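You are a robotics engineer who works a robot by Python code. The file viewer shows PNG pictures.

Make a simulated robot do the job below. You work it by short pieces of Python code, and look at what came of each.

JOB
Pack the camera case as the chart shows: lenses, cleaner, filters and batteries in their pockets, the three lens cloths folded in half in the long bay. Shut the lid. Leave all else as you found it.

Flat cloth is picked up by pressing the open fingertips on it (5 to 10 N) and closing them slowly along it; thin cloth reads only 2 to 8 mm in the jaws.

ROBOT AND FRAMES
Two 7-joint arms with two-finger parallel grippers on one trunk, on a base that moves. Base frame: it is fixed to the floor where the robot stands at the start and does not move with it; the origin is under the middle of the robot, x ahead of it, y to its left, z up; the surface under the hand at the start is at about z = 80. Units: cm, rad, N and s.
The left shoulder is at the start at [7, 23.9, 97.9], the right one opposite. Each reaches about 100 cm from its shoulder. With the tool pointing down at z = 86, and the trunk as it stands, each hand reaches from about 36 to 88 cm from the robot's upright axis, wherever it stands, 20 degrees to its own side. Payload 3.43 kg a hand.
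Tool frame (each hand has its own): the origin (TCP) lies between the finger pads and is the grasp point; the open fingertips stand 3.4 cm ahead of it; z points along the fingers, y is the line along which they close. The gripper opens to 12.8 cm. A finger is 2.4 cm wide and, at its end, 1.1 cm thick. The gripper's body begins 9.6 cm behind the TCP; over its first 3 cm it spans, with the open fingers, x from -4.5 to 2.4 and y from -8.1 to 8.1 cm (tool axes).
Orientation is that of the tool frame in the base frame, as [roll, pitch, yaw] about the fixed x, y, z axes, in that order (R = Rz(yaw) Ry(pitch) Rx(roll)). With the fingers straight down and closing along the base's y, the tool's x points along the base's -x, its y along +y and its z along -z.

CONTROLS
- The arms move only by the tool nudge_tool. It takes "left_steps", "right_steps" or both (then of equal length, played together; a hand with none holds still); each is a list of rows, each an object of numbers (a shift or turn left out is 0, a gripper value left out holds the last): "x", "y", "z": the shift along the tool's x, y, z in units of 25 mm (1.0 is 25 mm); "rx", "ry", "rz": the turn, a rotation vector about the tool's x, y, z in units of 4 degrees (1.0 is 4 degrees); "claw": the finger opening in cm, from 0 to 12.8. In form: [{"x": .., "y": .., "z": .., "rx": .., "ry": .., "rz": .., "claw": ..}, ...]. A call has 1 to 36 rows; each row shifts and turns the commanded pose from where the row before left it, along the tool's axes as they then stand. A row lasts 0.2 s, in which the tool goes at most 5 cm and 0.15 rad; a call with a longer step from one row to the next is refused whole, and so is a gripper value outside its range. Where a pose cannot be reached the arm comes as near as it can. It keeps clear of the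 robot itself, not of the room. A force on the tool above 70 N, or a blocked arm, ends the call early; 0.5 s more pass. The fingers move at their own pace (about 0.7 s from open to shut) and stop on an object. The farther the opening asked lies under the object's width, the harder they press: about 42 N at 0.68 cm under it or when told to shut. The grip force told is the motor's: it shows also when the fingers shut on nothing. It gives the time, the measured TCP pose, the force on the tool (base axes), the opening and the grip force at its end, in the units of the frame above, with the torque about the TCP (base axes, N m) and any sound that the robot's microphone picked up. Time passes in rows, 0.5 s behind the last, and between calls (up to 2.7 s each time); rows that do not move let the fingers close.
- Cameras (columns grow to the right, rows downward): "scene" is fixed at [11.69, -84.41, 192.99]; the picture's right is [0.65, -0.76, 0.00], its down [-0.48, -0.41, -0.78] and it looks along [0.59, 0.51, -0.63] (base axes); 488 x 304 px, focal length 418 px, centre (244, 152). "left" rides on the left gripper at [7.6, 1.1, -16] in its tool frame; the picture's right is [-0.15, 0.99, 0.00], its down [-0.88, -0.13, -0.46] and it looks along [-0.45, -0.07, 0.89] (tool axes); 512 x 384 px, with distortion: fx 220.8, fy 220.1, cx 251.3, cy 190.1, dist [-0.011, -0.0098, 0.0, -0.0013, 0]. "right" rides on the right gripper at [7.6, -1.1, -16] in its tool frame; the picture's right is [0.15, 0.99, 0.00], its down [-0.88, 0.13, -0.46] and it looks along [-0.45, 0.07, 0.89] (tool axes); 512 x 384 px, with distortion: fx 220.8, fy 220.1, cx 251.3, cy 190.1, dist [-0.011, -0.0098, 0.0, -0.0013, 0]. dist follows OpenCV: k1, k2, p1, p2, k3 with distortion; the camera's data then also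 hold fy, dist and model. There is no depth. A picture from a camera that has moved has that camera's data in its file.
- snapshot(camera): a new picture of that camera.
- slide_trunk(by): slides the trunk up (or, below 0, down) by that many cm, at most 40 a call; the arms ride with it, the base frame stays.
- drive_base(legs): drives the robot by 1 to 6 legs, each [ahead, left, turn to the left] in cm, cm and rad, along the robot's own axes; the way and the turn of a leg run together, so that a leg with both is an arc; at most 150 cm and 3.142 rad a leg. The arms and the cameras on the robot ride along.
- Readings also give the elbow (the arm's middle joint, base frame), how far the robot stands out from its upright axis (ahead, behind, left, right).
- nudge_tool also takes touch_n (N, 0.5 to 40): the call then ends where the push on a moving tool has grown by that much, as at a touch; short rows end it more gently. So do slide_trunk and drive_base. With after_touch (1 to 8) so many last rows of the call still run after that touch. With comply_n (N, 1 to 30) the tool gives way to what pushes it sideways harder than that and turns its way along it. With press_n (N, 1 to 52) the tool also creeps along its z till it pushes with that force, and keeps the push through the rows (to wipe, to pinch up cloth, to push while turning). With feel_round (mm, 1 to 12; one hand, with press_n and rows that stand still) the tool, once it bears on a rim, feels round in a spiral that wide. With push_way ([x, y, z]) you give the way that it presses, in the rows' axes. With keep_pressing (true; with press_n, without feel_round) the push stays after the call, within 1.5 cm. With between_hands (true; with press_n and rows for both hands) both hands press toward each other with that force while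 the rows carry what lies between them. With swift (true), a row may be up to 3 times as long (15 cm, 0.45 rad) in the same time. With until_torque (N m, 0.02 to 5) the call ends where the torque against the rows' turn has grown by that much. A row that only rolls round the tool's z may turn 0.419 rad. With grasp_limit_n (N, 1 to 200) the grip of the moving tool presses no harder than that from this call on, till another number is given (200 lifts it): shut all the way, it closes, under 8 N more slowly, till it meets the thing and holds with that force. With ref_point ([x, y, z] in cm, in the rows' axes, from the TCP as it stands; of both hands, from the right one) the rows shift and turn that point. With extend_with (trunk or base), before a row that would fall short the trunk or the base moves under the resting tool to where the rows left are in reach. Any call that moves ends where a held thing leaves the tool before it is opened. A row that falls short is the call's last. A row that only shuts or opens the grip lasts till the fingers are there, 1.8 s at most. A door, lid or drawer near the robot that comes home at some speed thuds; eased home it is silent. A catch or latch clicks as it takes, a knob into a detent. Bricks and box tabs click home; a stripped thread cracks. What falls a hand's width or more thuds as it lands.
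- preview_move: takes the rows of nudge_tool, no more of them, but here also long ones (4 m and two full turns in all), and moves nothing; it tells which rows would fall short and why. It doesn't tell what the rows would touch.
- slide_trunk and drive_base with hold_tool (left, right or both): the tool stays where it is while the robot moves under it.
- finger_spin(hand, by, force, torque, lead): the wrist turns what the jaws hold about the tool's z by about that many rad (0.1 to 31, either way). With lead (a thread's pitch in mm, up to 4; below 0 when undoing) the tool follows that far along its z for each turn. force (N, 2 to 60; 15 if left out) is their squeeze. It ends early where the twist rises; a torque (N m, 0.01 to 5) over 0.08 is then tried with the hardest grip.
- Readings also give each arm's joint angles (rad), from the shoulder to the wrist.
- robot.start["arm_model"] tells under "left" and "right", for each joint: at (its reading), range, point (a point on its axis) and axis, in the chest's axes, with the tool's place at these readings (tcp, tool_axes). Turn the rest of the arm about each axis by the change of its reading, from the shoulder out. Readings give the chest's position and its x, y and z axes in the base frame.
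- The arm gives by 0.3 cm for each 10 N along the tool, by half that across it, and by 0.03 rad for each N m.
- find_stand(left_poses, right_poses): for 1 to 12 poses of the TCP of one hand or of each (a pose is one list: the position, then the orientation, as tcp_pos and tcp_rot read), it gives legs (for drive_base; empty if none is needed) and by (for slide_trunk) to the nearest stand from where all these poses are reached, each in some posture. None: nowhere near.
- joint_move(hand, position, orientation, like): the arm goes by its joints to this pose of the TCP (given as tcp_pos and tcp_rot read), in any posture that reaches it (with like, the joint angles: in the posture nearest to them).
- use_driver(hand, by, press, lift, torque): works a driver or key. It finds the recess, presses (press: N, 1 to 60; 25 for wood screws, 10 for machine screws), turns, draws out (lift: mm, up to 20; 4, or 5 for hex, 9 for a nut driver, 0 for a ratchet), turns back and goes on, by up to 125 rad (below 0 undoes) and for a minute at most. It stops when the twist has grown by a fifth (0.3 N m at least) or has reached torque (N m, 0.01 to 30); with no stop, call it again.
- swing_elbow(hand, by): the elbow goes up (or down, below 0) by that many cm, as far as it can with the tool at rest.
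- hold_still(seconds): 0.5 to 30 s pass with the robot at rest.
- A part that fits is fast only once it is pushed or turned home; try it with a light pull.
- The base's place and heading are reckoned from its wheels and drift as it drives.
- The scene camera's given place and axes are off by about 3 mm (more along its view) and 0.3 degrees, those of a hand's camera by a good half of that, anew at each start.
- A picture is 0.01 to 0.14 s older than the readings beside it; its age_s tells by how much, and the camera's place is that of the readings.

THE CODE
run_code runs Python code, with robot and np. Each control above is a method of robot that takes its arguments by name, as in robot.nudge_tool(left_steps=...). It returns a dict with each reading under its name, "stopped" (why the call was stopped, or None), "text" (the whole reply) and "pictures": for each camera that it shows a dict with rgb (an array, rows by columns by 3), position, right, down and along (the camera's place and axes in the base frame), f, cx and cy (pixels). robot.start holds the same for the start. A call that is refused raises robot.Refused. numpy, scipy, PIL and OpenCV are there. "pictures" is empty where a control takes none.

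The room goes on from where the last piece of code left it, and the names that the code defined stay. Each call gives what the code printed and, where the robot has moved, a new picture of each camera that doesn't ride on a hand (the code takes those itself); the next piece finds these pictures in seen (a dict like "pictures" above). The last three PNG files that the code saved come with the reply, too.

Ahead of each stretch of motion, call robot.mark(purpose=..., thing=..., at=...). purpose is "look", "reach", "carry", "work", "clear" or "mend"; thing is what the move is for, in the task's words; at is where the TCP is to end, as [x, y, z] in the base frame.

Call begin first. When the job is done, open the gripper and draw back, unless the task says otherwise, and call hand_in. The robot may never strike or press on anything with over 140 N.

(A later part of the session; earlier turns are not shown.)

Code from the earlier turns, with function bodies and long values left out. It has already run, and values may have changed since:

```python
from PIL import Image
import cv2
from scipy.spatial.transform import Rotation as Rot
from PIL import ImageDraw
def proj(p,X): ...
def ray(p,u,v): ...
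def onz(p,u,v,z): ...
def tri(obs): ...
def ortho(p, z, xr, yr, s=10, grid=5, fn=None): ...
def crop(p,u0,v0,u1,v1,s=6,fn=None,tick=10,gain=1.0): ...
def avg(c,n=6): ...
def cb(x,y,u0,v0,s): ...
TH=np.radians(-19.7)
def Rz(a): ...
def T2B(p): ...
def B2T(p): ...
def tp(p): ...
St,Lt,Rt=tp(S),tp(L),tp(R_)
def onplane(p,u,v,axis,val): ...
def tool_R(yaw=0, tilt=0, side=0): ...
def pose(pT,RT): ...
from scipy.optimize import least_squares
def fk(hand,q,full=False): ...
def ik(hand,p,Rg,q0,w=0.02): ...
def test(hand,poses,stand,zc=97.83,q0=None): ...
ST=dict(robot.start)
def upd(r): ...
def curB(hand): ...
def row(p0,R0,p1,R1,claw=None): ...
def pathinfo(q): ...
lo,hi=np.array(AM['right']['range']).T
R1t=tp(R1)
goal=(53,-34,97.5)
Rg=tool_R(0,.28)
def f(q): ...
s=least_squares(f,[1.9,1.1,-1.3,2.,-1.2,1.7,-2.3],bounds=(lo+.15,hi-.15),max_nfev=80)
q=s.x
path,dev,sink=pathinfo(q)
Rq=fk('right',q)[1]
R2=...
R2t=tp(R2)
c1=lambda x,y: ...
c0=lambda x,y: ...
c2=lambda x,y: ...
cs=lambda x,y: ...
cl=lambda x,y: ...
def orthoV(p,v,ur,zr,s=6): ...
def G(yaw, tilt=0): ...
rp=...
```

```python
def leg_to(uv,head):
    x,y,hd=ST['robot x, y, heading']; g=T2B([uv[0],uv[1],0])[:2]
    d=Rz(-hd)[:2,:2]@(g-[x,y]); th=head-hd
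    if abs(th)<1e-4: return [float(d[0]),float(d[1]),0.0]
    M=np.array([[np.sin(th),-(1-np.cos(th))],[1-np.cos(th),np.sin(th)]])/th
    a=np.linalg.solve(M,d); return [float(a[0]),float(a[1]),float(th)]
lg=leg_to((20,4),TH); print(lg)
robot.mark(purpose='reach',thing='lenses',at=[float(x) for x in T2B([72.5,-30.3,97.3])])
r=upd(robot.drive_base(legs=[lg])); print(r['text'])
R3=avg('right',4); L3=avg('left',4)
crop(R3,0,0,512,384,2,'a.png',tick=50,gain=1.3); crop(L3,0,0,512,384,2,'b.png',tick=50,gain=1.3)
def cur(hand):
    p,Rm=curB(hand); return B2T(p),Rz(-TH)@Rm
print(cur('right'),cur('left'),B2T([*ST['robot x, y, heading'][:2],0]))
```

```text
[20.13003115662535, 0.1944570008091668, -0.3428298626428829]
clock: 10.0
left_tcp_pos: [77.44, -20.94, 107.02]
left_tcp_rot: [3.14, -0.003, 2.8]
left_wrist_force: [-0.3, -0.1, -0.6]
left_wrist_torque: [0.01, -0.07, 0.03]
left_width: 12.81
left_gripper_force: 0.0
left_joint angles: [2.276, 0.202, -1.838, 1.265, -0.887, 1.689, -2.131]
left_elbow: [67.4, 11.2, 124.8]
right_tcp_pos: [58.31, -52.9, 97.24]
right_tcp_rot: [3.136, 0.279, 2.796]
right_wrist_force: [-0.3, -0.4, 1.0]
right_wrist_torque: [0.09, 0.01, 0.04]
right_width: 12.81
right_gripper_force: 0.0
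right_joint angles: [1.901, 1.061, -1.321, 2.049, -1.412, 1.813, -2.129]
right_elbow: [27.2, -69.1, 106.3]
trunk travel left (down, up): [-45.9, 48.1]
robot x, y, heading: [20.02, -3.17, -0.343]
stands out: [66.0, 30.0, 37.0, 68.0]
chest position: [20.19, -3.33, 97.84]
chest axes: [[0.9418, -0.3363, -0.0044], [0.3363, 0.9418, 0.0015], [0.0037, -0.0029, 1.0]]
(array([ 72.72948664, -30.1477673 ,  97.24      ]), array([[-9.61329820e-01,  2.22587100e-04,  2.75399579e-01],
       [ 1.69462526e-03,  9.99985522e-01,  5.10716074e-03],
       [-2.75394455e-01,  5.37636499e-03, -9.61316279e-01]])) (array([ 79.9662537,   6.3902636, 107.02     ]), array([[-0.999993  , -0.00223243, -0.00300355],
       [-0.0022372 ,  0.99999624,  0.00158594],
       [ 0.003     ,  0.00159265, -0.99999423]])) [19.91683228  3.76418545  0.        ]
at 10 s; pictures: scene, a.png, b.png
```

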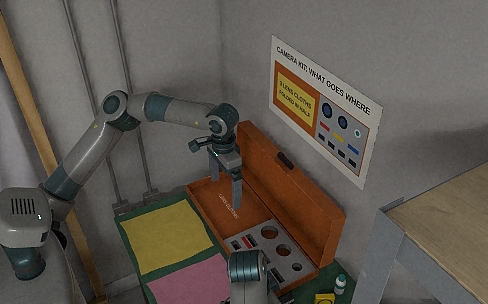

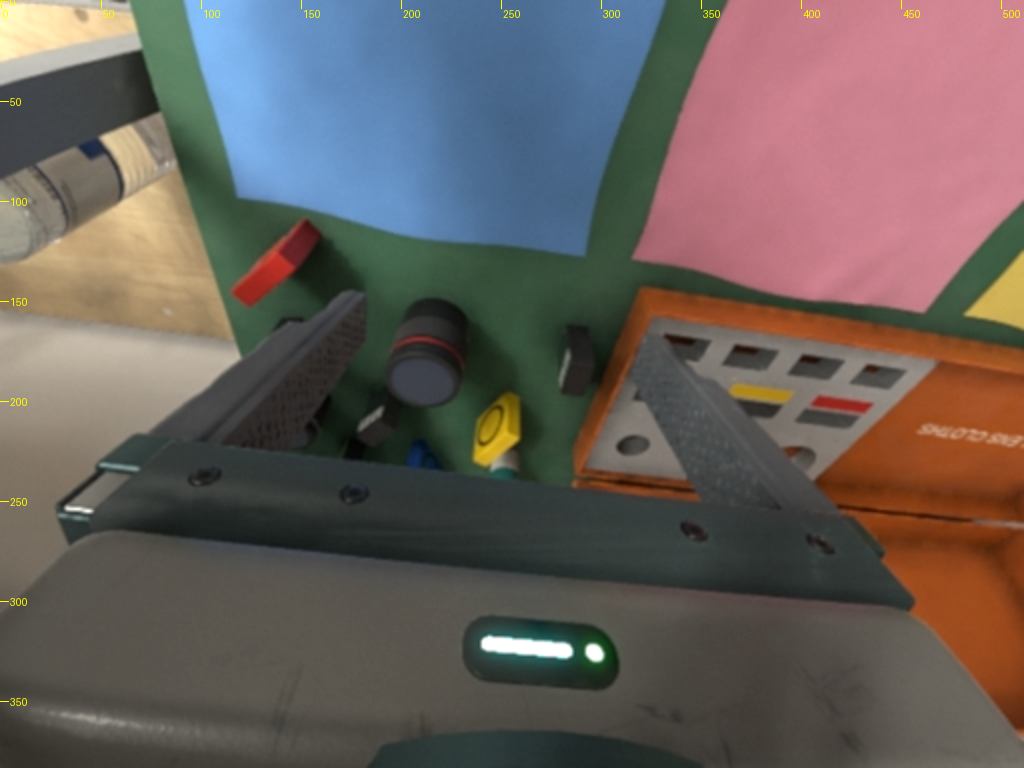

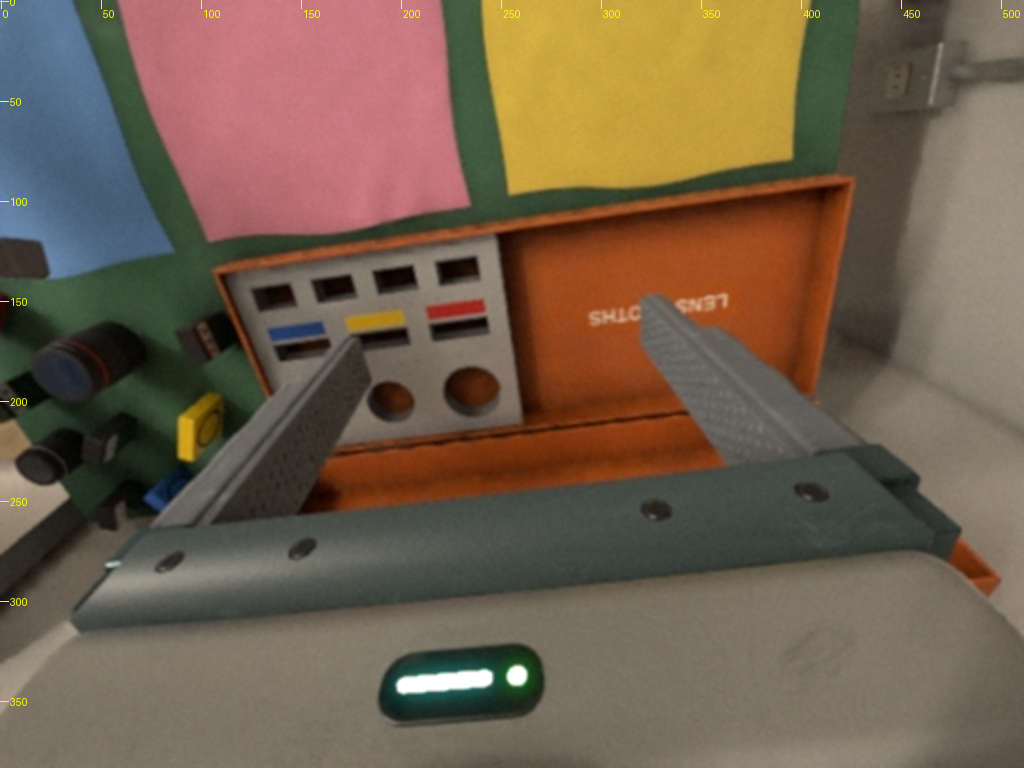

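```python
R3t,L3t=tp(R3),tp(L3)
def gain(p,g): q=dict(p); q['rgb']=np.clip(p['rgb'].astype(float)*g,0,255).astype(np.uint8); return q
ortho(gain(L3t,1.3),83.6,(75,101),(-22,10),s=36,grid=2,fn='a.png')
ortho(gain(R3t,1.2),83.6,(75,101),(-22,10),s=36,grid=2,fn='b.png')
crop(R3,100,100,310,250,6,'c.png',gain=1.9)
```

```text
at 10 s; pictures: a.png, b.png, c.png
```

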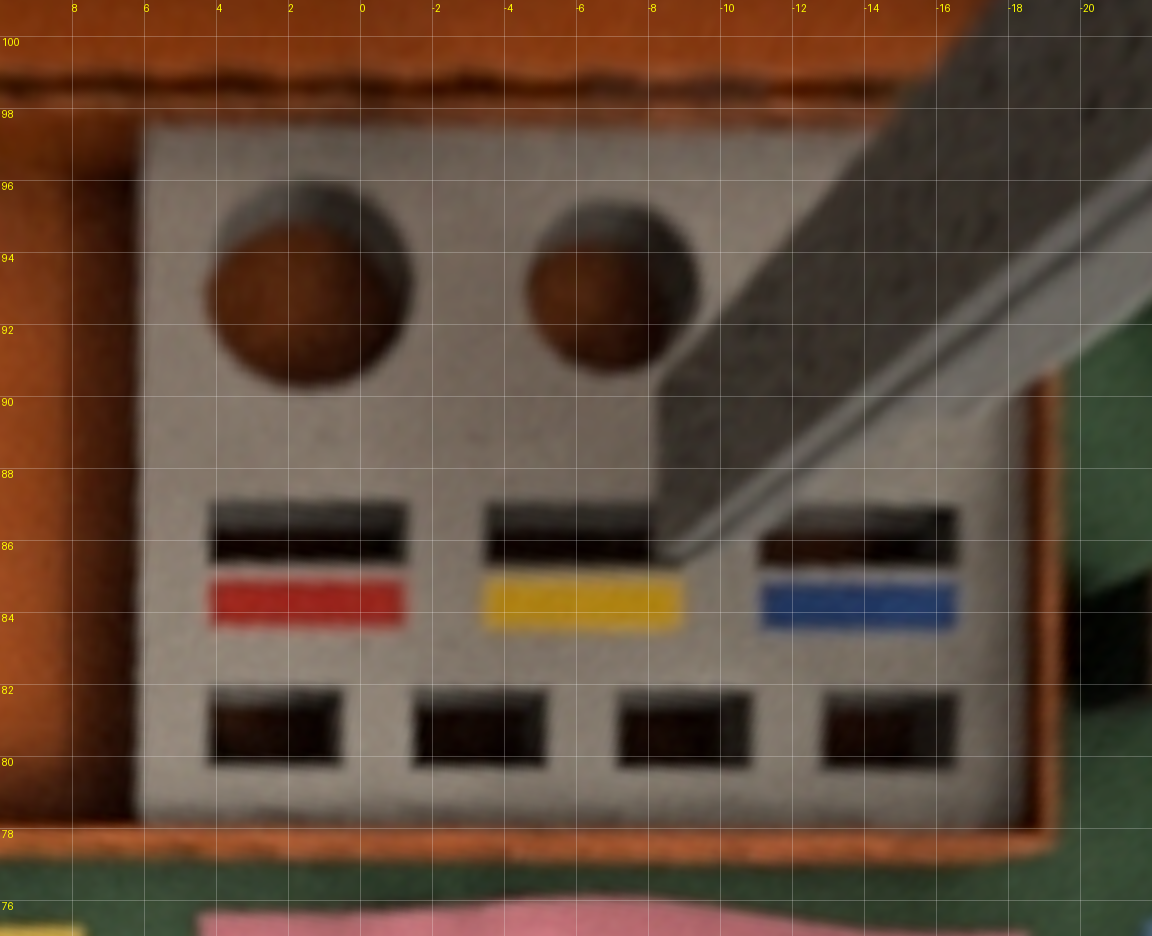

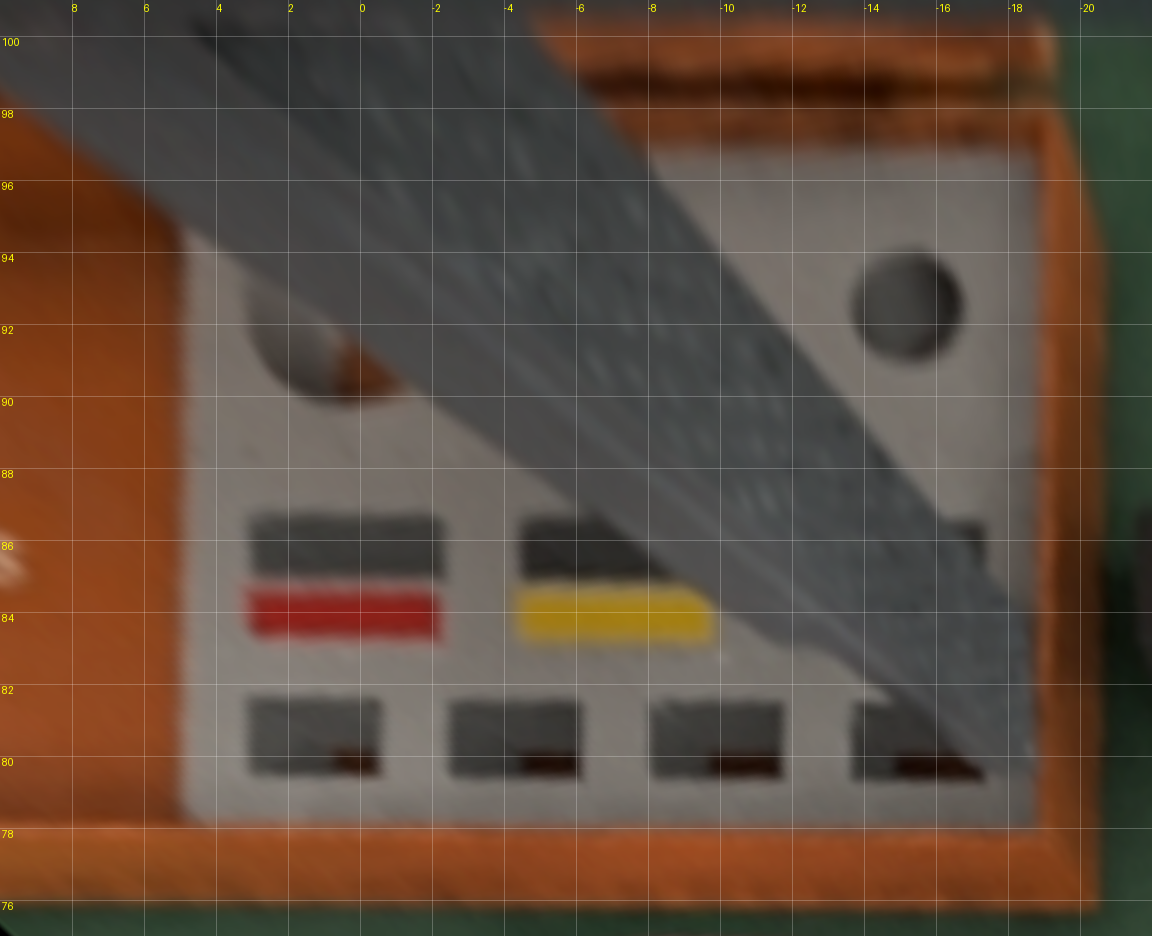

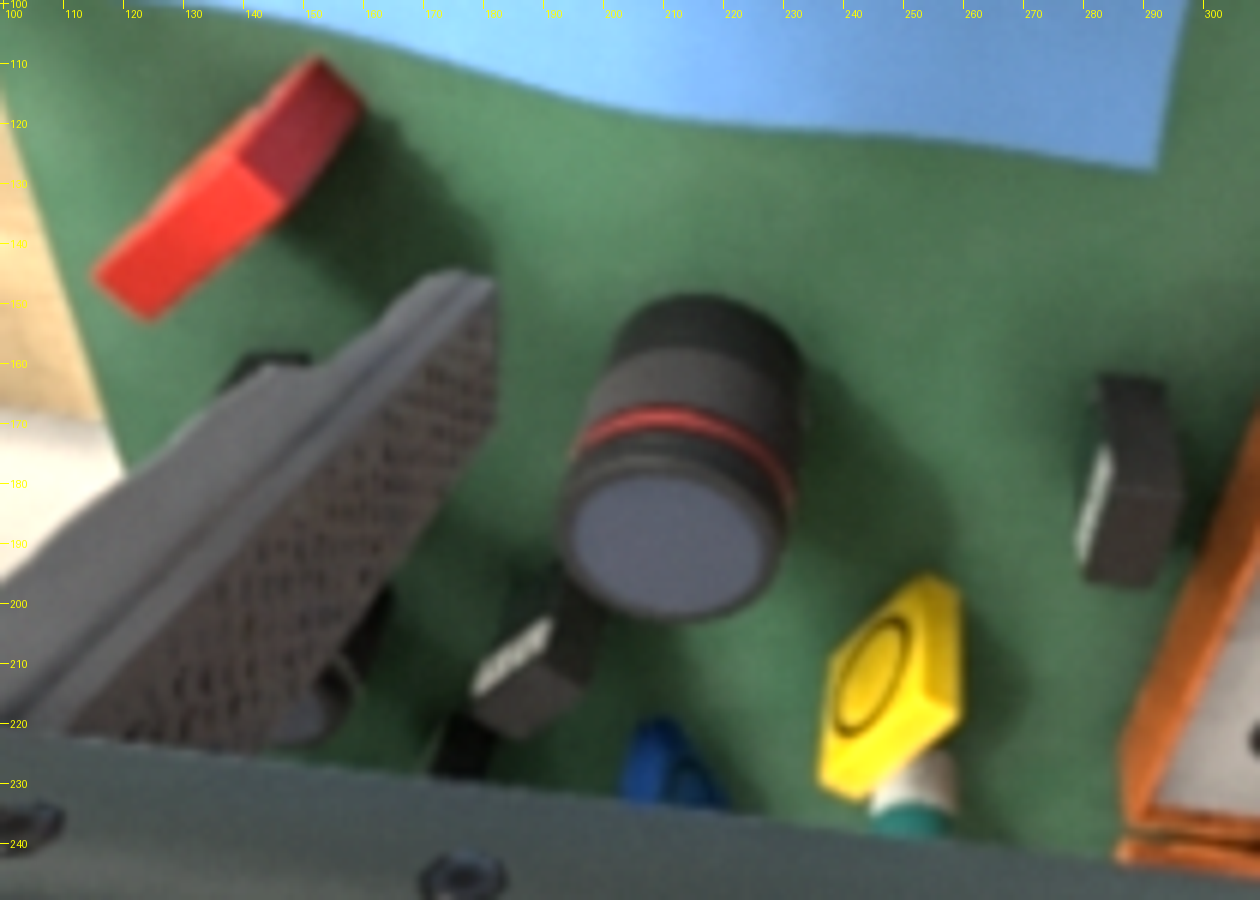

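```python
from scipy.ndimage import map_coordinates, gaussian_filter
def mkmask(polys):
    m=np.zeros((384,512),np.uint8)
    for q in polys: cv2.fillPoly(m,[(np.array(q)/2).astype(np.int32)],1)
    return cv2.dilate(m,np.ones((9,9),np.uint8))
BODY={'right':[(0,520),(100,455),(145,433),(860,513),(915,600),(1024,700),(1024,768),(0,768)],'left':[(0,700),(70,610),(140,526),(880,443),(960,530),(1024,620),(1024,768),(0,768)]}
FING={'right':[[(365,292),(345,290),(310,320),(285,323),(145,435),(310,455),(367,340)],[(640,335),(665,335),(700,377),(715,380),(835,515),(700,500),(632,380)]],
      'left':[[(358,337),(335,345),(298,380),(280,387),(150,527),(300,515),(372,382)],[(645,295),(665,295),(700,325),(720,327),(865,445),(725,467),(640,342)]]}
MASK={h:mkmask([BODY[h]]+FING[h]) for h in BODY}; MASK['scene']=np.zeros((304,488),np.uint8)
def corr(p,e,dr=None):
    # e: camera offset (3 cm, 3 rad) in the camera's own axes; dr: base drift (du,dv,dyaw) of earlier pictures
    M=np.stack([p['right'],p['down'],p['along']],1); U,_,Vt=np.linalg.svd(M); M=U@Vt
    pos=p['position']+M@e[:3]; M=M@Rot.from_rotvec(e[3:6]).as_matrix()
    if dr is not None:
        c=np.array([80,-10,0.]); Q=Rz(dr[2]); pos=Q@(pos-c)+c+[dr[0],dr[1],0]; M=Q@M
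    q=dict(p); q['position']=pos; q['right'],q['down'],q['along']=M.T; return q
def rect(c,hu,hv,z,n=4):
    P_=[];N=[]
    for s in (1,-1):
        for t in np.linspace(-1,1,2*n)*(hv-.45): P_.append([c[0]+s*hu,c[1]+t,z]); N.append([s,0,0])
        for t in np.linspace(-1,1,3)*max(hu-.5,.1): P_.append([c[0]+t,c[1]+s*hv,z]); N.append([0,s,0])
    return np.array(P_),np.array(N,float)
def circ(c,r,z,n=24):
    a=np.linspace(0,2*np.pi,n,endpoint=False); N=np.stack([np.cos(a),np.sin(a),0*a],1)
    return np.array([c[0],c[1],z])+r*N,N
# g: z, yaw, ub, vb, pitch_b, hub, hvb, uf, vf, pitch_f, huf, hvf, ur, v1,v2,v3, r1,r2,r3
g0=np.array([83.1,0.003,80.9,2.2,5.72,1.06,1.86,86.3,1.3,7.72,.88,2.78,93.2,1.2,-7.2,-14.9,2.88,2.42,1.58])
def foam(g):
    parts=[rect((g[2],g[3]-i*g[4]),g[5],g[6],g[0],3) for i in range(4)]+[rect((g[7],g[8]-i*g[9]),g[10],g[11],g[0],4) for i in range(3)]+[circ((g[12],g[13+i]),g[16+i],g[0]) for i in range(3)]
    P_=np.vstack([a for a,b in parts]); N=np.vstack([b for a,b in parts])
    c=np.array([86,-7,0.]); Q=Rz(g[1]); return (P_-c)@Q.T+c,N@Q.T
def lum(p): return gaussian_filter(p['rgb'].astype(float).mean(2),.5)
def findedges(p,P_,N,mask,w=2.5,sign=1,minc=4,img=None):
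    uv,z=proj(p,P_); Tn=np.cross(N,[0,0,1.]) if N.ndim==2 else None
    t=proj(p,P_+.05*Tn)[0]-uv; t/=np.linalg.norm(t,axis=1)[:,None]; n=np.stack([-t[:,1],t[:,0]],1)
    o=proj(p,P_+.05*N)[0]-uv; n*=np.sign((n*o).sum(1))[:,None]
    I=lum(p) if img is None else img; ss=np.arange(-w-.5,w+.51,.1)
    pts=uv[:,None]+ss[None,:,None]*n[:,None]
    pr=map_coordinates(I,[pts[...,1],pts[...,0]],order=3,mode='nearest')
    gr=(pr[:,10:]-pr[:,:-10])*sign; s2=ss[5:-5]; k=gr.argmax(1); mx=gr.max(1)
    H,W=I.shape; ins=(z>0)&(uv[:,0]>3)&(uv[:,0]<W-4)&(uv[:,1]>3)&(uv[:,1]<H-4)
    ok=ins&(k>0)&(k<len(s2)-1)&(mx>minc)
    ok[ins]&=mask[uv[ins,1].round().astype(int),uv[ins,0].round().astype(int)]==0
    return uv+s2[k][:,None]*n,n,ok
VIEWS=[('scene',St,1),('right',Rt,1),('right',R1t,1),('right',R2t,1),('left',Lt,1),('right',R3t,0),('left',L3t,0)]
PTS=[]   # free points: list of (guess,[(view index,u,v)])
IDX={'right':0,'left':6,'scene':12}
def cams(x): return [corr(p,x[IDX[c]:IDX[c]+6],x[18:21] if old else None) for c,p,old in VIEWS]
x=np.r_[np.zeros(21),g0]
sig=np.r_[[.17]*3,[.003]*3,[.17]*3,[.003]*3,[.3]*3,[.005]*3,.4,.4,.008]
def solve(x,ws=(3,2,1.5,1.5)):
    for w in ws:
        P_,N=foam(x[21:]); E=[findedges(p,P_,N,MASK[v[0]],w) for p,v in zip(cams(x),VIEWS)]
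        def f(x):
            P_,N=foam(x[21:]); out=[x[:21]/sig]
            for p,(e,n,ok) in zip(cams(x),E): out.append(((proj(p,P_[ok])[0]-e[ok])*n[ok]).sum(1)/.8)
            return np.concatenate(out)
        s=least_squares(f,x,loss='soft_l1',x_scale=np.r_[sig,np.ones(len(x)-21)*.1]); x=s.x
    for p,(e,n,ok) in zip(cams(x),E):
        rr=((proj(p,foam(x[21:])[0][ok])[0]-e[ok])*n[ok]).sum(1); print(ok.sum(),np.median(abs(rr)).round(2),end=' | ')
    print(); return x,s
x,s=solve(x)
np.set_printoptions(suppress=True,linewidth=160)
print(x[:6].round(4),x[6:12].round(4),x[12:18].round(4),x[18:21].round(4)); print(x[21:].round(3))
print(np.sqrt(np.diag(np.linalg.inv(s.jac.T@s.jac))).round(3))
def overlay(p,P_,box,s=6,fn=None,g=1.4,col=(0,255,0)):
    I=crop(p,*box,s,gain=g); D=ImageDraw.Draw(I); uv,_=proj(p,P_)
    for u,v in uv:
        a=(u-box[0]+.5)*s; b=(v-box[1]+.5)*s; D.ellipse([a-1.2,b-1.2,a+1.2,b+1.2],fill=col)
    if fn:I.save(fn)
    return I
C=cams(x); overlay(C[5],foam(x[21:])[0],(290,140,470,250),6,'a.png'); overlay(C[6],foam(x[21:])[0],(100,110,280,230),6,'b.png')
for hnd,pp in (('right',R3t),('left',L3t)):
    p_,Rm=cur(hnd); print(hnd,proj(corr(pp,x[IDX[hnd]:IDX[hnd]+6]),p_+np.array([[1.2,-6.4,3.4],[-1.2,-6.4,3.4],[1.2,6.4,3.4],[-1.2,6.4,3.4]])@Rm.T)[0].round(1).tolist())
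```

```text
210 0.1 | 112 0.1 | 206 0.1 | 103 0.1 | 99 0.1 | 124 0.1 | 163 0.1 | 
[-0.0904 -0.0183 -0.1595 -0.0016  0.0023 -0.0006] [ 0.0961  0.019   0.0021 -0.0007  0.0015  0.0003] [ 0.0377  0.0345  0.1401 -0.002   0.0019  0.0021] [0.0541 0.2841 0.0004]
[ 82.836  -0.007  81.005   2.371   5.788   1.097   1.901  86.517   1.477   7.792   0.879   2.801  93.506   1.506  -7.084 -14.583   2.956   2.466   1.567]
[0.152 0.135 0.079 0.001 0.002 0.001 0.162 0.133 0.121 0.002 0.002 0.002 0.277 0.279 0.302 0.002 0.002 0.003 0.087 0.067 0.003 0.109 0.003 0.105 0.158 0.021
 0.012 0.016 0.111 0.161 0.036 0.016 0.024 0.122 0.163 0.16  0.154 0.029 0.034 0.025]
right [[181.9, 144.9], [181.8, 169.4], [319.4, 164.6], [312.5, 187.1]]
left [[178.4, 166.2], [185.7, 188.8], [316.9, 146.3], [317.3, 170.9]]
at 10 s; pictures: a.png, b.png
```

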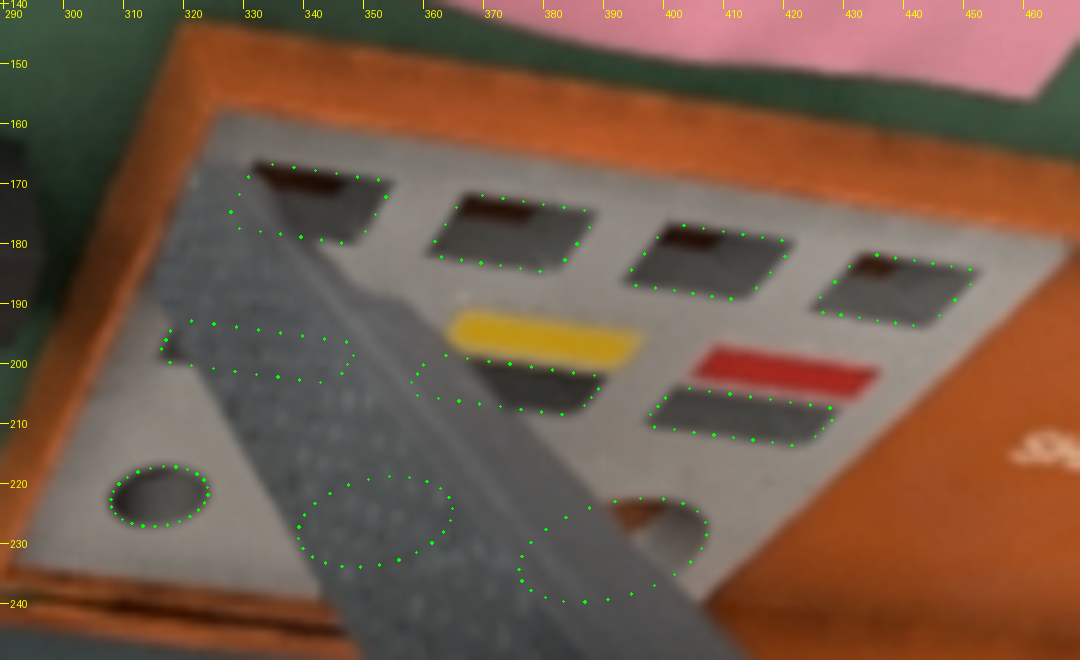

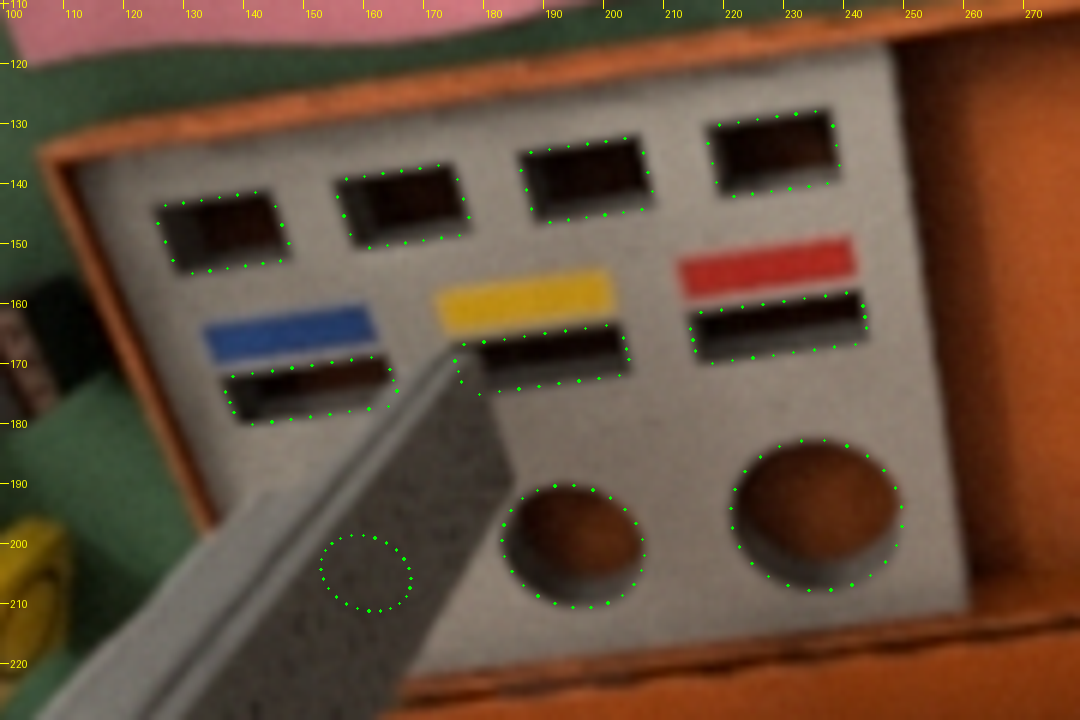

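```python
ZT=80.0
IT={'big':['c',84.45,-34.7,0,'big'],'small':['c',94.15,-47.0,0,'small'],'clean':['c',100.45,-26.3,0,'clean'],
    'red':['b',78.0,-45.6,-.75,'f'],'yellow':['b',92.6,-28.3,-.5,'f'],'blue':['b',101.2,-35.8,.26,'f'],
    'A':['b',83.3,-22.9,.05,'b'],'B':['b',86.9,-46.9,.2,'b'],'C':['b',93.3,-39.2,-.45,'b'],'D':['b',102.3,-43.4,-.45,'b']}
DIM={'big':[2.7,2.7,6.6],'small':[2.2,2.2,5.6],'clean':[1.35,1.35,5.6],'f':[2.55,.65,5.5],'b':[1.7,.9,4.9]}
def boxpts(c,yaw,d,z0,cam,n=5,Q=None):
    Q=Rz(yaw) if Q is None else Q; ctr=np.array([c[0],c[1],z0])+Q@[0,0,d[2]/2]; hs=np.array([d[0],d[1],d[2]/2]); cl_=Q.T@(cam-ctr)
    P_=[];Tn=[];S_=[]
    for ax in range(3):
        a,b=[i for i in range(3) if i!=ax]
        for sa in(1,-1):
            for sb in(1,-1):
                fa=sa*cl_[a]>hs[a]; fb=sb*cl_[b]>hs[b]
                m=n if hs[ax]>1.2 else 2
                for t in np.linspace(-1,1,m)*(hs[ax]-.4):
                    q=np.zeros(3); q[ax]=t; q[a]=sa*hs[a]; q[b]=sb*hs[b]
                    P_.append(ctr+Q@q); Tn.append(Q[:,ax]); S_.append(int(fa)+int(fb))
    return np.array(P_),np.array(Tn),np.array(S_)
def cylpts(c,d,z0,cam,top=True,Q=None):
    Q=np.eye(3) if Q is None else Q; o=np.array([c[0],c[1],z0]); cl_=Q.T@(cam-o)
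    r,hh=d[0],d[2]; a0=np.arctan2(cl_[1],cl_[0]); dist=np.hypot(*cl_[:2]); da=np.arccos(min(r/dist,1))
    P_=[];Tn=[];S_=[]
    for a in np.linspace(-np.pi,np.pi,24,endpoint=False):
        e=np.array([np.cos(a0+a),np.sin(a0+a),0]); t=np.array([-e[1],e[0],0]); fr=abs(a)<da
        P_+=[r*e+[0,0,hh],r*e]; Tn+=[t,t]; S_+=[(2 if fr else 1) if top else 0,1 if fr else 0]
    for s_ in(1,-1):
        e=np.array([np.cos(a0+s_*da),np.sin(a0+s_*da),0])
        for z in np.linspace(.4,hh-.4,7): P_.append(r*e+[0,0,z]); Tn.append(np.array([0,0,1.])); S_.append(1)
    return np.array(P_)@Q.T+o,np.array(Tn)@Q.T,np.array(S_)
def itempts(it,d,cam,z0=None):
    z0=ZT if z0 is None else z0
    return boxpts(it[1:3],it[3],d,z0,cam) if it[0]=='b' else cylpts(it[1:3],d,z0,cam,it[4]!='clean')
def cedges(p,P_,Tn,mask,w,minc=5):
    uv,z=proj(p,P_); t=proj(p,P_+.05*Tn)[0]-uv; t/=np.linalg.norm(t,axis=1)[:,None]+1e-12; n=np.stack([-t[:,1],t[:,0]],1)
    I=gaussian_filter(p['rgb'].astype(float),(.5,.5,0)); ss=np.arange(-w-.5,w+.51,.1)
    pts=uv[:,None]+ss[None,:,None]*n[:,None]
    pr=np.stack([map_coordinates(I[...,c],[pts[...,1],pts[...,0]],order=3,mode='nearest') for c in range(3)],-1)
    gr=np.linalg.norm(pr[:,10:]-pr[:,:-10],axis=-1); s2=ss[5:-5]; k=gr.argmax(1); mx=gr.max(1)
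    H,W=I.shape[:2]; ins=(z>0)&(uv[:,0]>3)&(uv[:,0]<W-4)&(uv[:,1]>3)&(uv[:,1]<H-4)
    ok=ins&(k>0)&(k<len(s2)-1)&(mx>minc)
    ok[ins]&=mask[uv[ins,1].round().astype(int),uv[ins,0].round().astype(int)]==0
    return uv+s2[k][:,None]*n,n,ok
def occmask(p,name,base,present):
    m=base.copy(); me=np.hypot(*(np.array(IT[name][1:3])-p['position'][:2]))
    for k in present:
        if k!=name and np.hypot(*(np.array(IT[k][1:3])-p['position'][:2]))<me:
            uv,z=proj(p,itempts(IT[k],DIM[IT[k][4]],p['position'])[0])
            if (z>0).all() and np.abs(uv).max()<2000:
                t=np.zeros_like(m); cv2.fillConvexPoly(t,cv2.convexHull(uv.round().astype(np.int32)),1); m|=cv2.dilate(t,np.ones((5,5),np.uint8))
    return m
def fititems(names,views,present,ws=(3,2,1.5),dims=True):
    types=sorted({IT[k][4] for k in names}) if dims else []
    def unpack(y):
        for i,k in enumerate(names): IT[k][1:4]=y[3*i:3*i+3]
        for j,t in enumerate(types): DIM[t]=list(y[3*len(names)+3*j:][:3])
    y=np.array([v for k in names for v in IT[k][1:4]]+[v for t in types for v in DIM[t]],float); y0=y.copy()
    for w in ws:
        unpack(y); E=[]
        for p,mask,wt in views:
            for k in names:
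                P_,Tn,S_=itempts(IT[k],DIM[IT[k][4]],p['position']); e,n,ok=cedges(p,P_,Tn,occmask(p,k,mask,present),w); ok&=S_==1
                if ok.sum()>3: E.append((p,k,e,n,ok,wt))
        def f(y):
            unpack(y); out=[(y-y0)/1.0]
            for p,k,e,n,ok,wt in E: out.append(((proj(p,itempts(IT[k],DIM[IT[k][4]],p['position'])[0][ok])[0]-e[ok])*n[ok]).sum(1)/.5*wt)
            return np.concatenate(out)
        y=least_squares(f,y,loss='cauchy',max_nfev=8).x
    unpack(y)
    for k in names: print(k,np.round(IT[k][1:3],2),'yaw %.1f'%np.degrees(IT[k][3]),sum(ok.sum() for p,kk,e,n,ok,wt in E if kk==k))
    for t in types: print(t,np.round(DIM[t],2))
def showitems(p,names,box,s,fn,g=1.9):
    P_=[]
    for k in names:
        a,b,c=itempts(IT[k],DIM[IT[k][4]],p['position']); P_.append(a[c>0])
    return overlay(p,np.vstack(P_),box,s,fn,g,(255,0,255))
LEFT=list(IT)
VI=[(C[i],MASK[VIEWS[i][0]],1) for i in (0,1,2,3,4,5,6)]
fititems(LEFT,VI,LEFT)
showitems(C[5],LEFT,(100,100,310,250),6,'a.png'); showitems(C[2],LEFT,(30,40,230,190),6,'b.png'); showitems(C[6],LEFT,(0,140,140,280),7,'c.png')
```

```text
Traceback (most recent call last):
  File "code18", line 79, in <module>
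    fititems(LEFT,VI,LEFT)
    ~~~~~~~~^^^^^^^^^^^^^^
  File "code18", line 68, in fititems
    y=least_squares(f,y,loss='cauchy',max_nfev=8).x
      ~~~~~~~~~~~~~^^^^^^^^^^^^^^^^^^^^^^^^^^^^^^
  File "code18", line 66, in f
    for p,k,e,n,ok,wt in E: out.append(((proj(p,itempts(IT[k],DIM[IT[k][4]],p['position'])[0][ok])[0]-e[ok])*n[ok]).sum(1)/.5*wt)
                                                ~~~~~~~~~~~~~~~~~~~~~~~~~~~~~~~~~~~~~~~~~~~~~^^^^
IndexError: boolean index did not match indexed array along axis 0; size of axis is 36 but size of corresponding boolean axis is 48
at 10 s; pictures: none, as the robot has not moved
```

```python
def boxpts(c,yaw,d,z0,cam,n=5,Q=None):
    Q=Rz(yaw) if Q is None else Q; ctr=np.array([c[0],c[1],z0])+Q@[0,0,d[2]/2]; hs=np.array([d[0],d[1],d[2]/2]); cl_=Q.T@(cam-ctr)
    P_=[];Tn=[];S_=[]
    for ax in range(3):
        a,b=[i for i in range(3) if i!=ax]; m=2 if ax==1 else n
        for sa in(1,-1):
            for sb in(1,-1):
                q=np.zeros((m,3)); q[:,ax]=np.linspace(-1,1,m)*(hs[ax]-.4); q[:,a]=sa*hs[a]; q[:,b]=sb*hs[b]
                P_.append(ctr+q@Q.T); Tn.append(np.tile(Q[:,ax],(m,1))); S_+=[int(sa*cl_[a]>hs[a])+int(sb*cl_[b]>hs[b])]*m
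    return np.vstack(P_),np.vstack(Tn),np.array(S_)
IT={'big':['c',84.45,-34.7,0,'big'],'small':['c',94.15,-47.0,0,'small'],'clean':['c',100.45,-26.3,0,'clean'],
    'red':['b',78.0,-45.6,-.75,'f'],'yellow':['b',92.6,-28.3,-.5,'f'],'blue':['b',101.2,-35.8,.26,'f'],
    'A':['b',83.3,-22.9,.05,'b'],'B':['b',86.9,-46.9,.2,'b'],'C':['b',93.3,-39.2,-.45,'b'],'D':['b',102.3,-43.4,-.45,'b']}
DIM={'big':[2.7,2.7,6.6],'small':[2.2,2.2,5.6],'clean':[1.35,1.35,5.6],'f':[2.55,.65,5.5],'b':[1.7,.9,4.9]}
import time; t0=time.time()
fititems(LEFT,VI,LEFT); print(time.time()-t0)
showitems(C[5],LEFT,(100,100,310,250),6,'a.png'); showitems(C[2],LEFT,(30,40,230,190),6,'b.png'); showitems(C[6],LEFT,(0,140,140,280),7,'c.png')
```

```text
big [ 84.12 -34.85] yaw -0.0 128
small [ 95.  -47.3] yaw -0.0 90
clean [100.85 -26.52] yaw 0.0 42
red [ 78.41 -45.86] yaw -47.0 79
yellow [ 93.42 -28.28] yaw -27.2 71
blue [102.37 -35.48] yaw 13.2 24
A [ 83.73 -23.02] yaw 0.4 109
B [ 86.99 -46.78] yaw 11.6 59
C [ 93.46 -39.24] yaw -40.5 48
D [102.68 -43.39] yaw -24.7 45
b [1.68 0.92 5.21]
big [2.76 2.7  7.04]
clean [1.42 1.35 5.6 ]
f [2.6  0.78 5.41]
small [2.28 2.2  5.05]
11.928131341934204
at 10 s; pictures: a.png, b.png, c.png
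```

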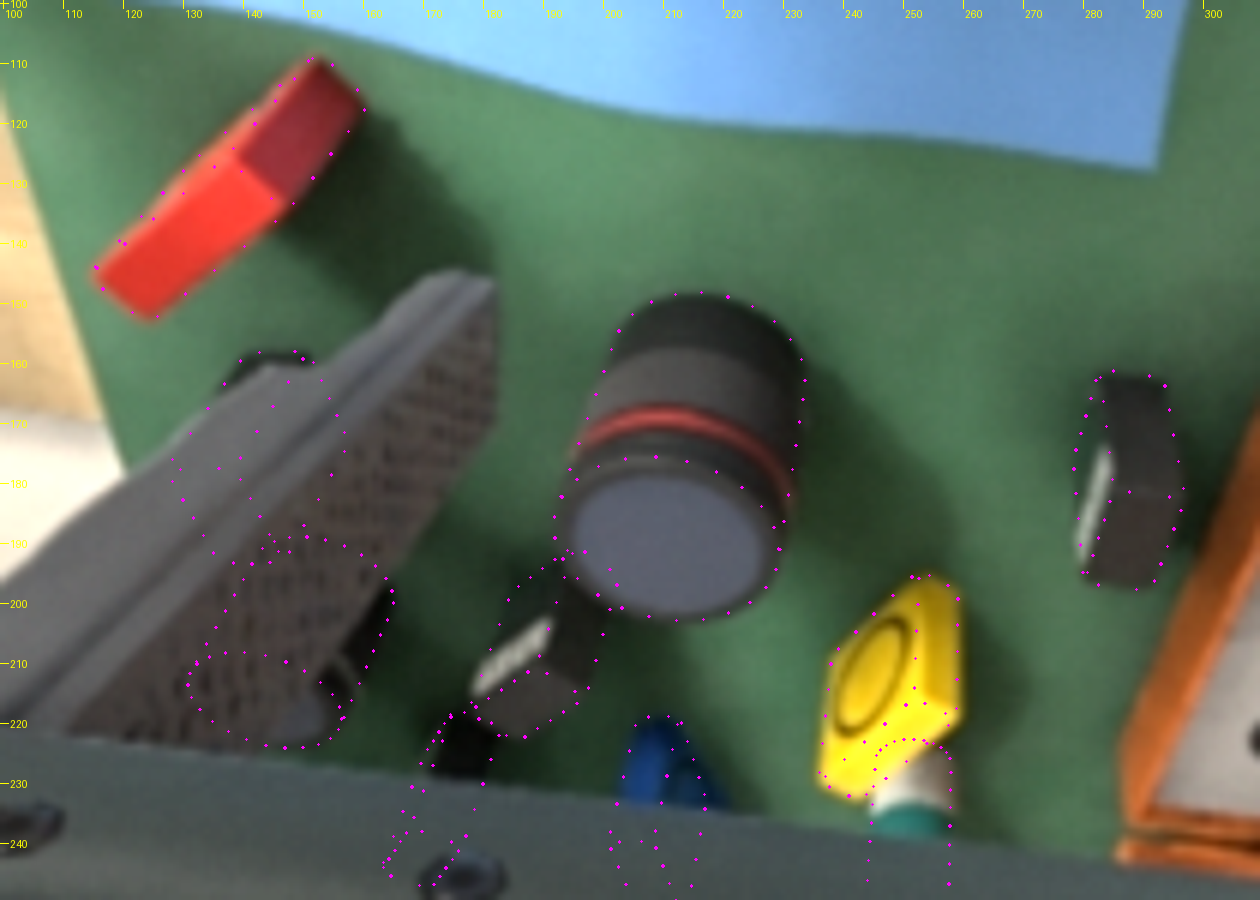

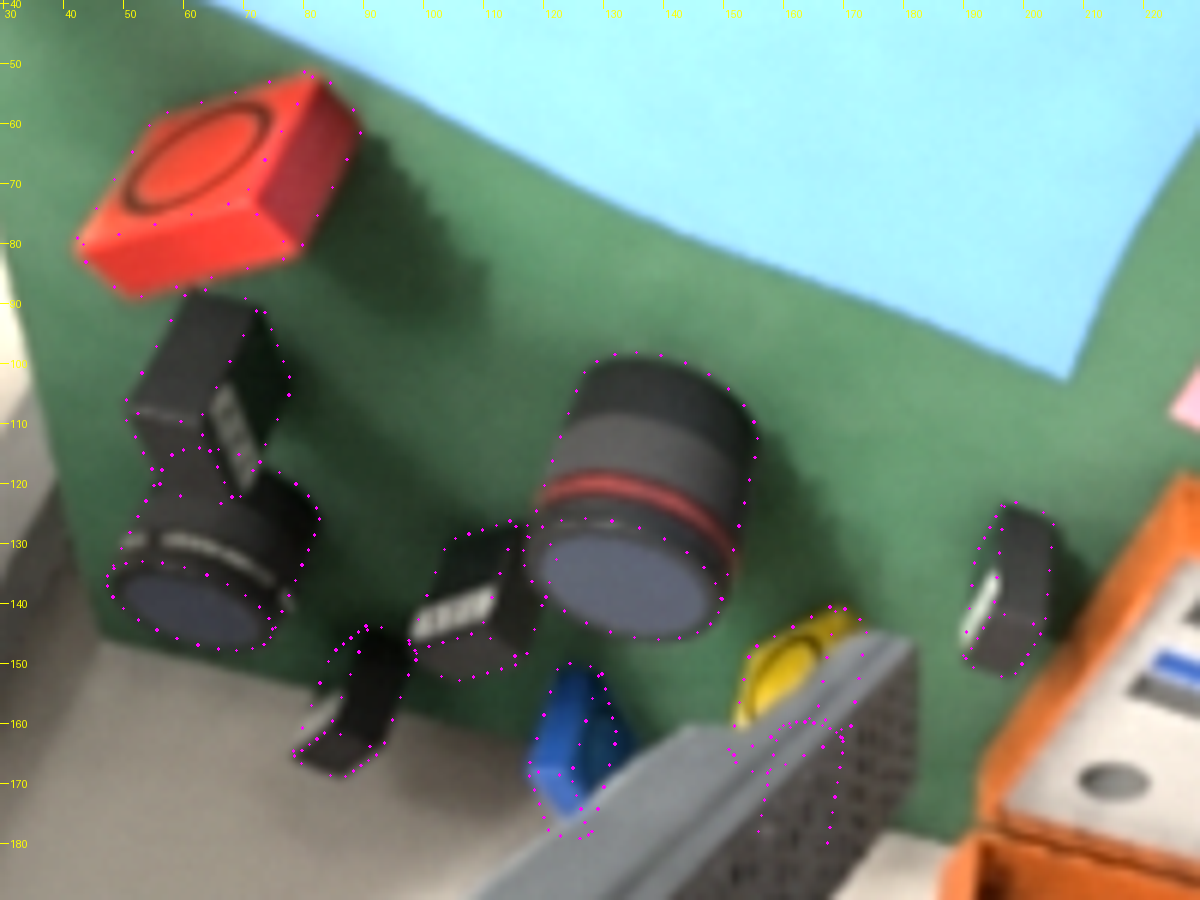

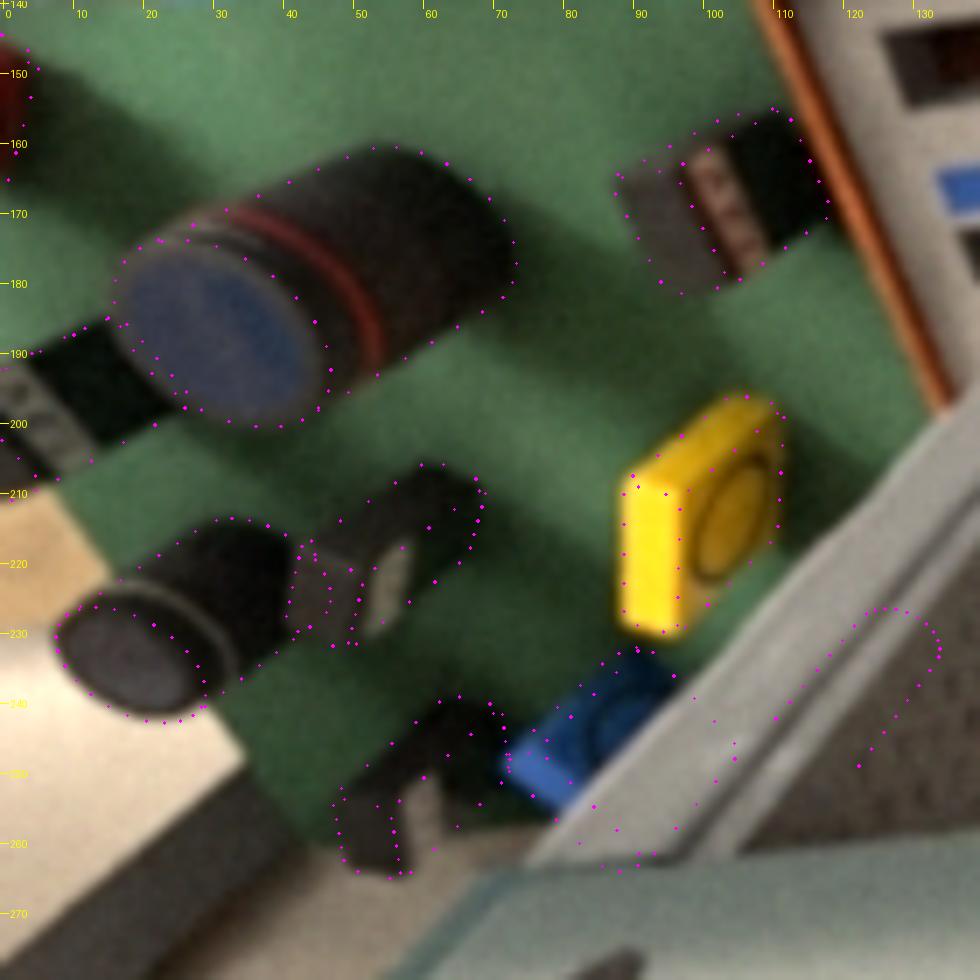

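```python
crop(C[4],300,0,512,200,5,'a.png',gain=1.5); crop(C[0],0,60,180,304,4,'b.png',gain=1.5)
crop(C[1],330,0,512,260,4,'c.png',gain=1.5)
h2=lambda i,x,y:(C[i],x/2-.5,y/2-.5)
print('socket',tri([h2(4,746,273),h2(1,850,403),h2(6,898,80)]))
print('post foot',tri([h2(4,668,135),h2(1,772,255),h2(3,872,135)]))
print('floor line',onz(*h2(4,668,180),0),onz(*h2(4,600,410),0), onz(C[0],137,284,0),onz(C[0],108,297,0))
```

```text
socket (array([61.75, 68.95, 46.89]), array([4.43, 5.51, 8.28]))
post foot (array([36.63, 58.78,  5.82]), array([0.43, 0.51, 0.59]))
floor line [45.25750346 64.06938031  0.        ] [114.39168098  66.94914189   0.        ] [54.4904877  64.04686031  0.        ] [39.0663063  64.10869805  0.        ]
at 10 s; pictures: a.png, b.png, c.png
```

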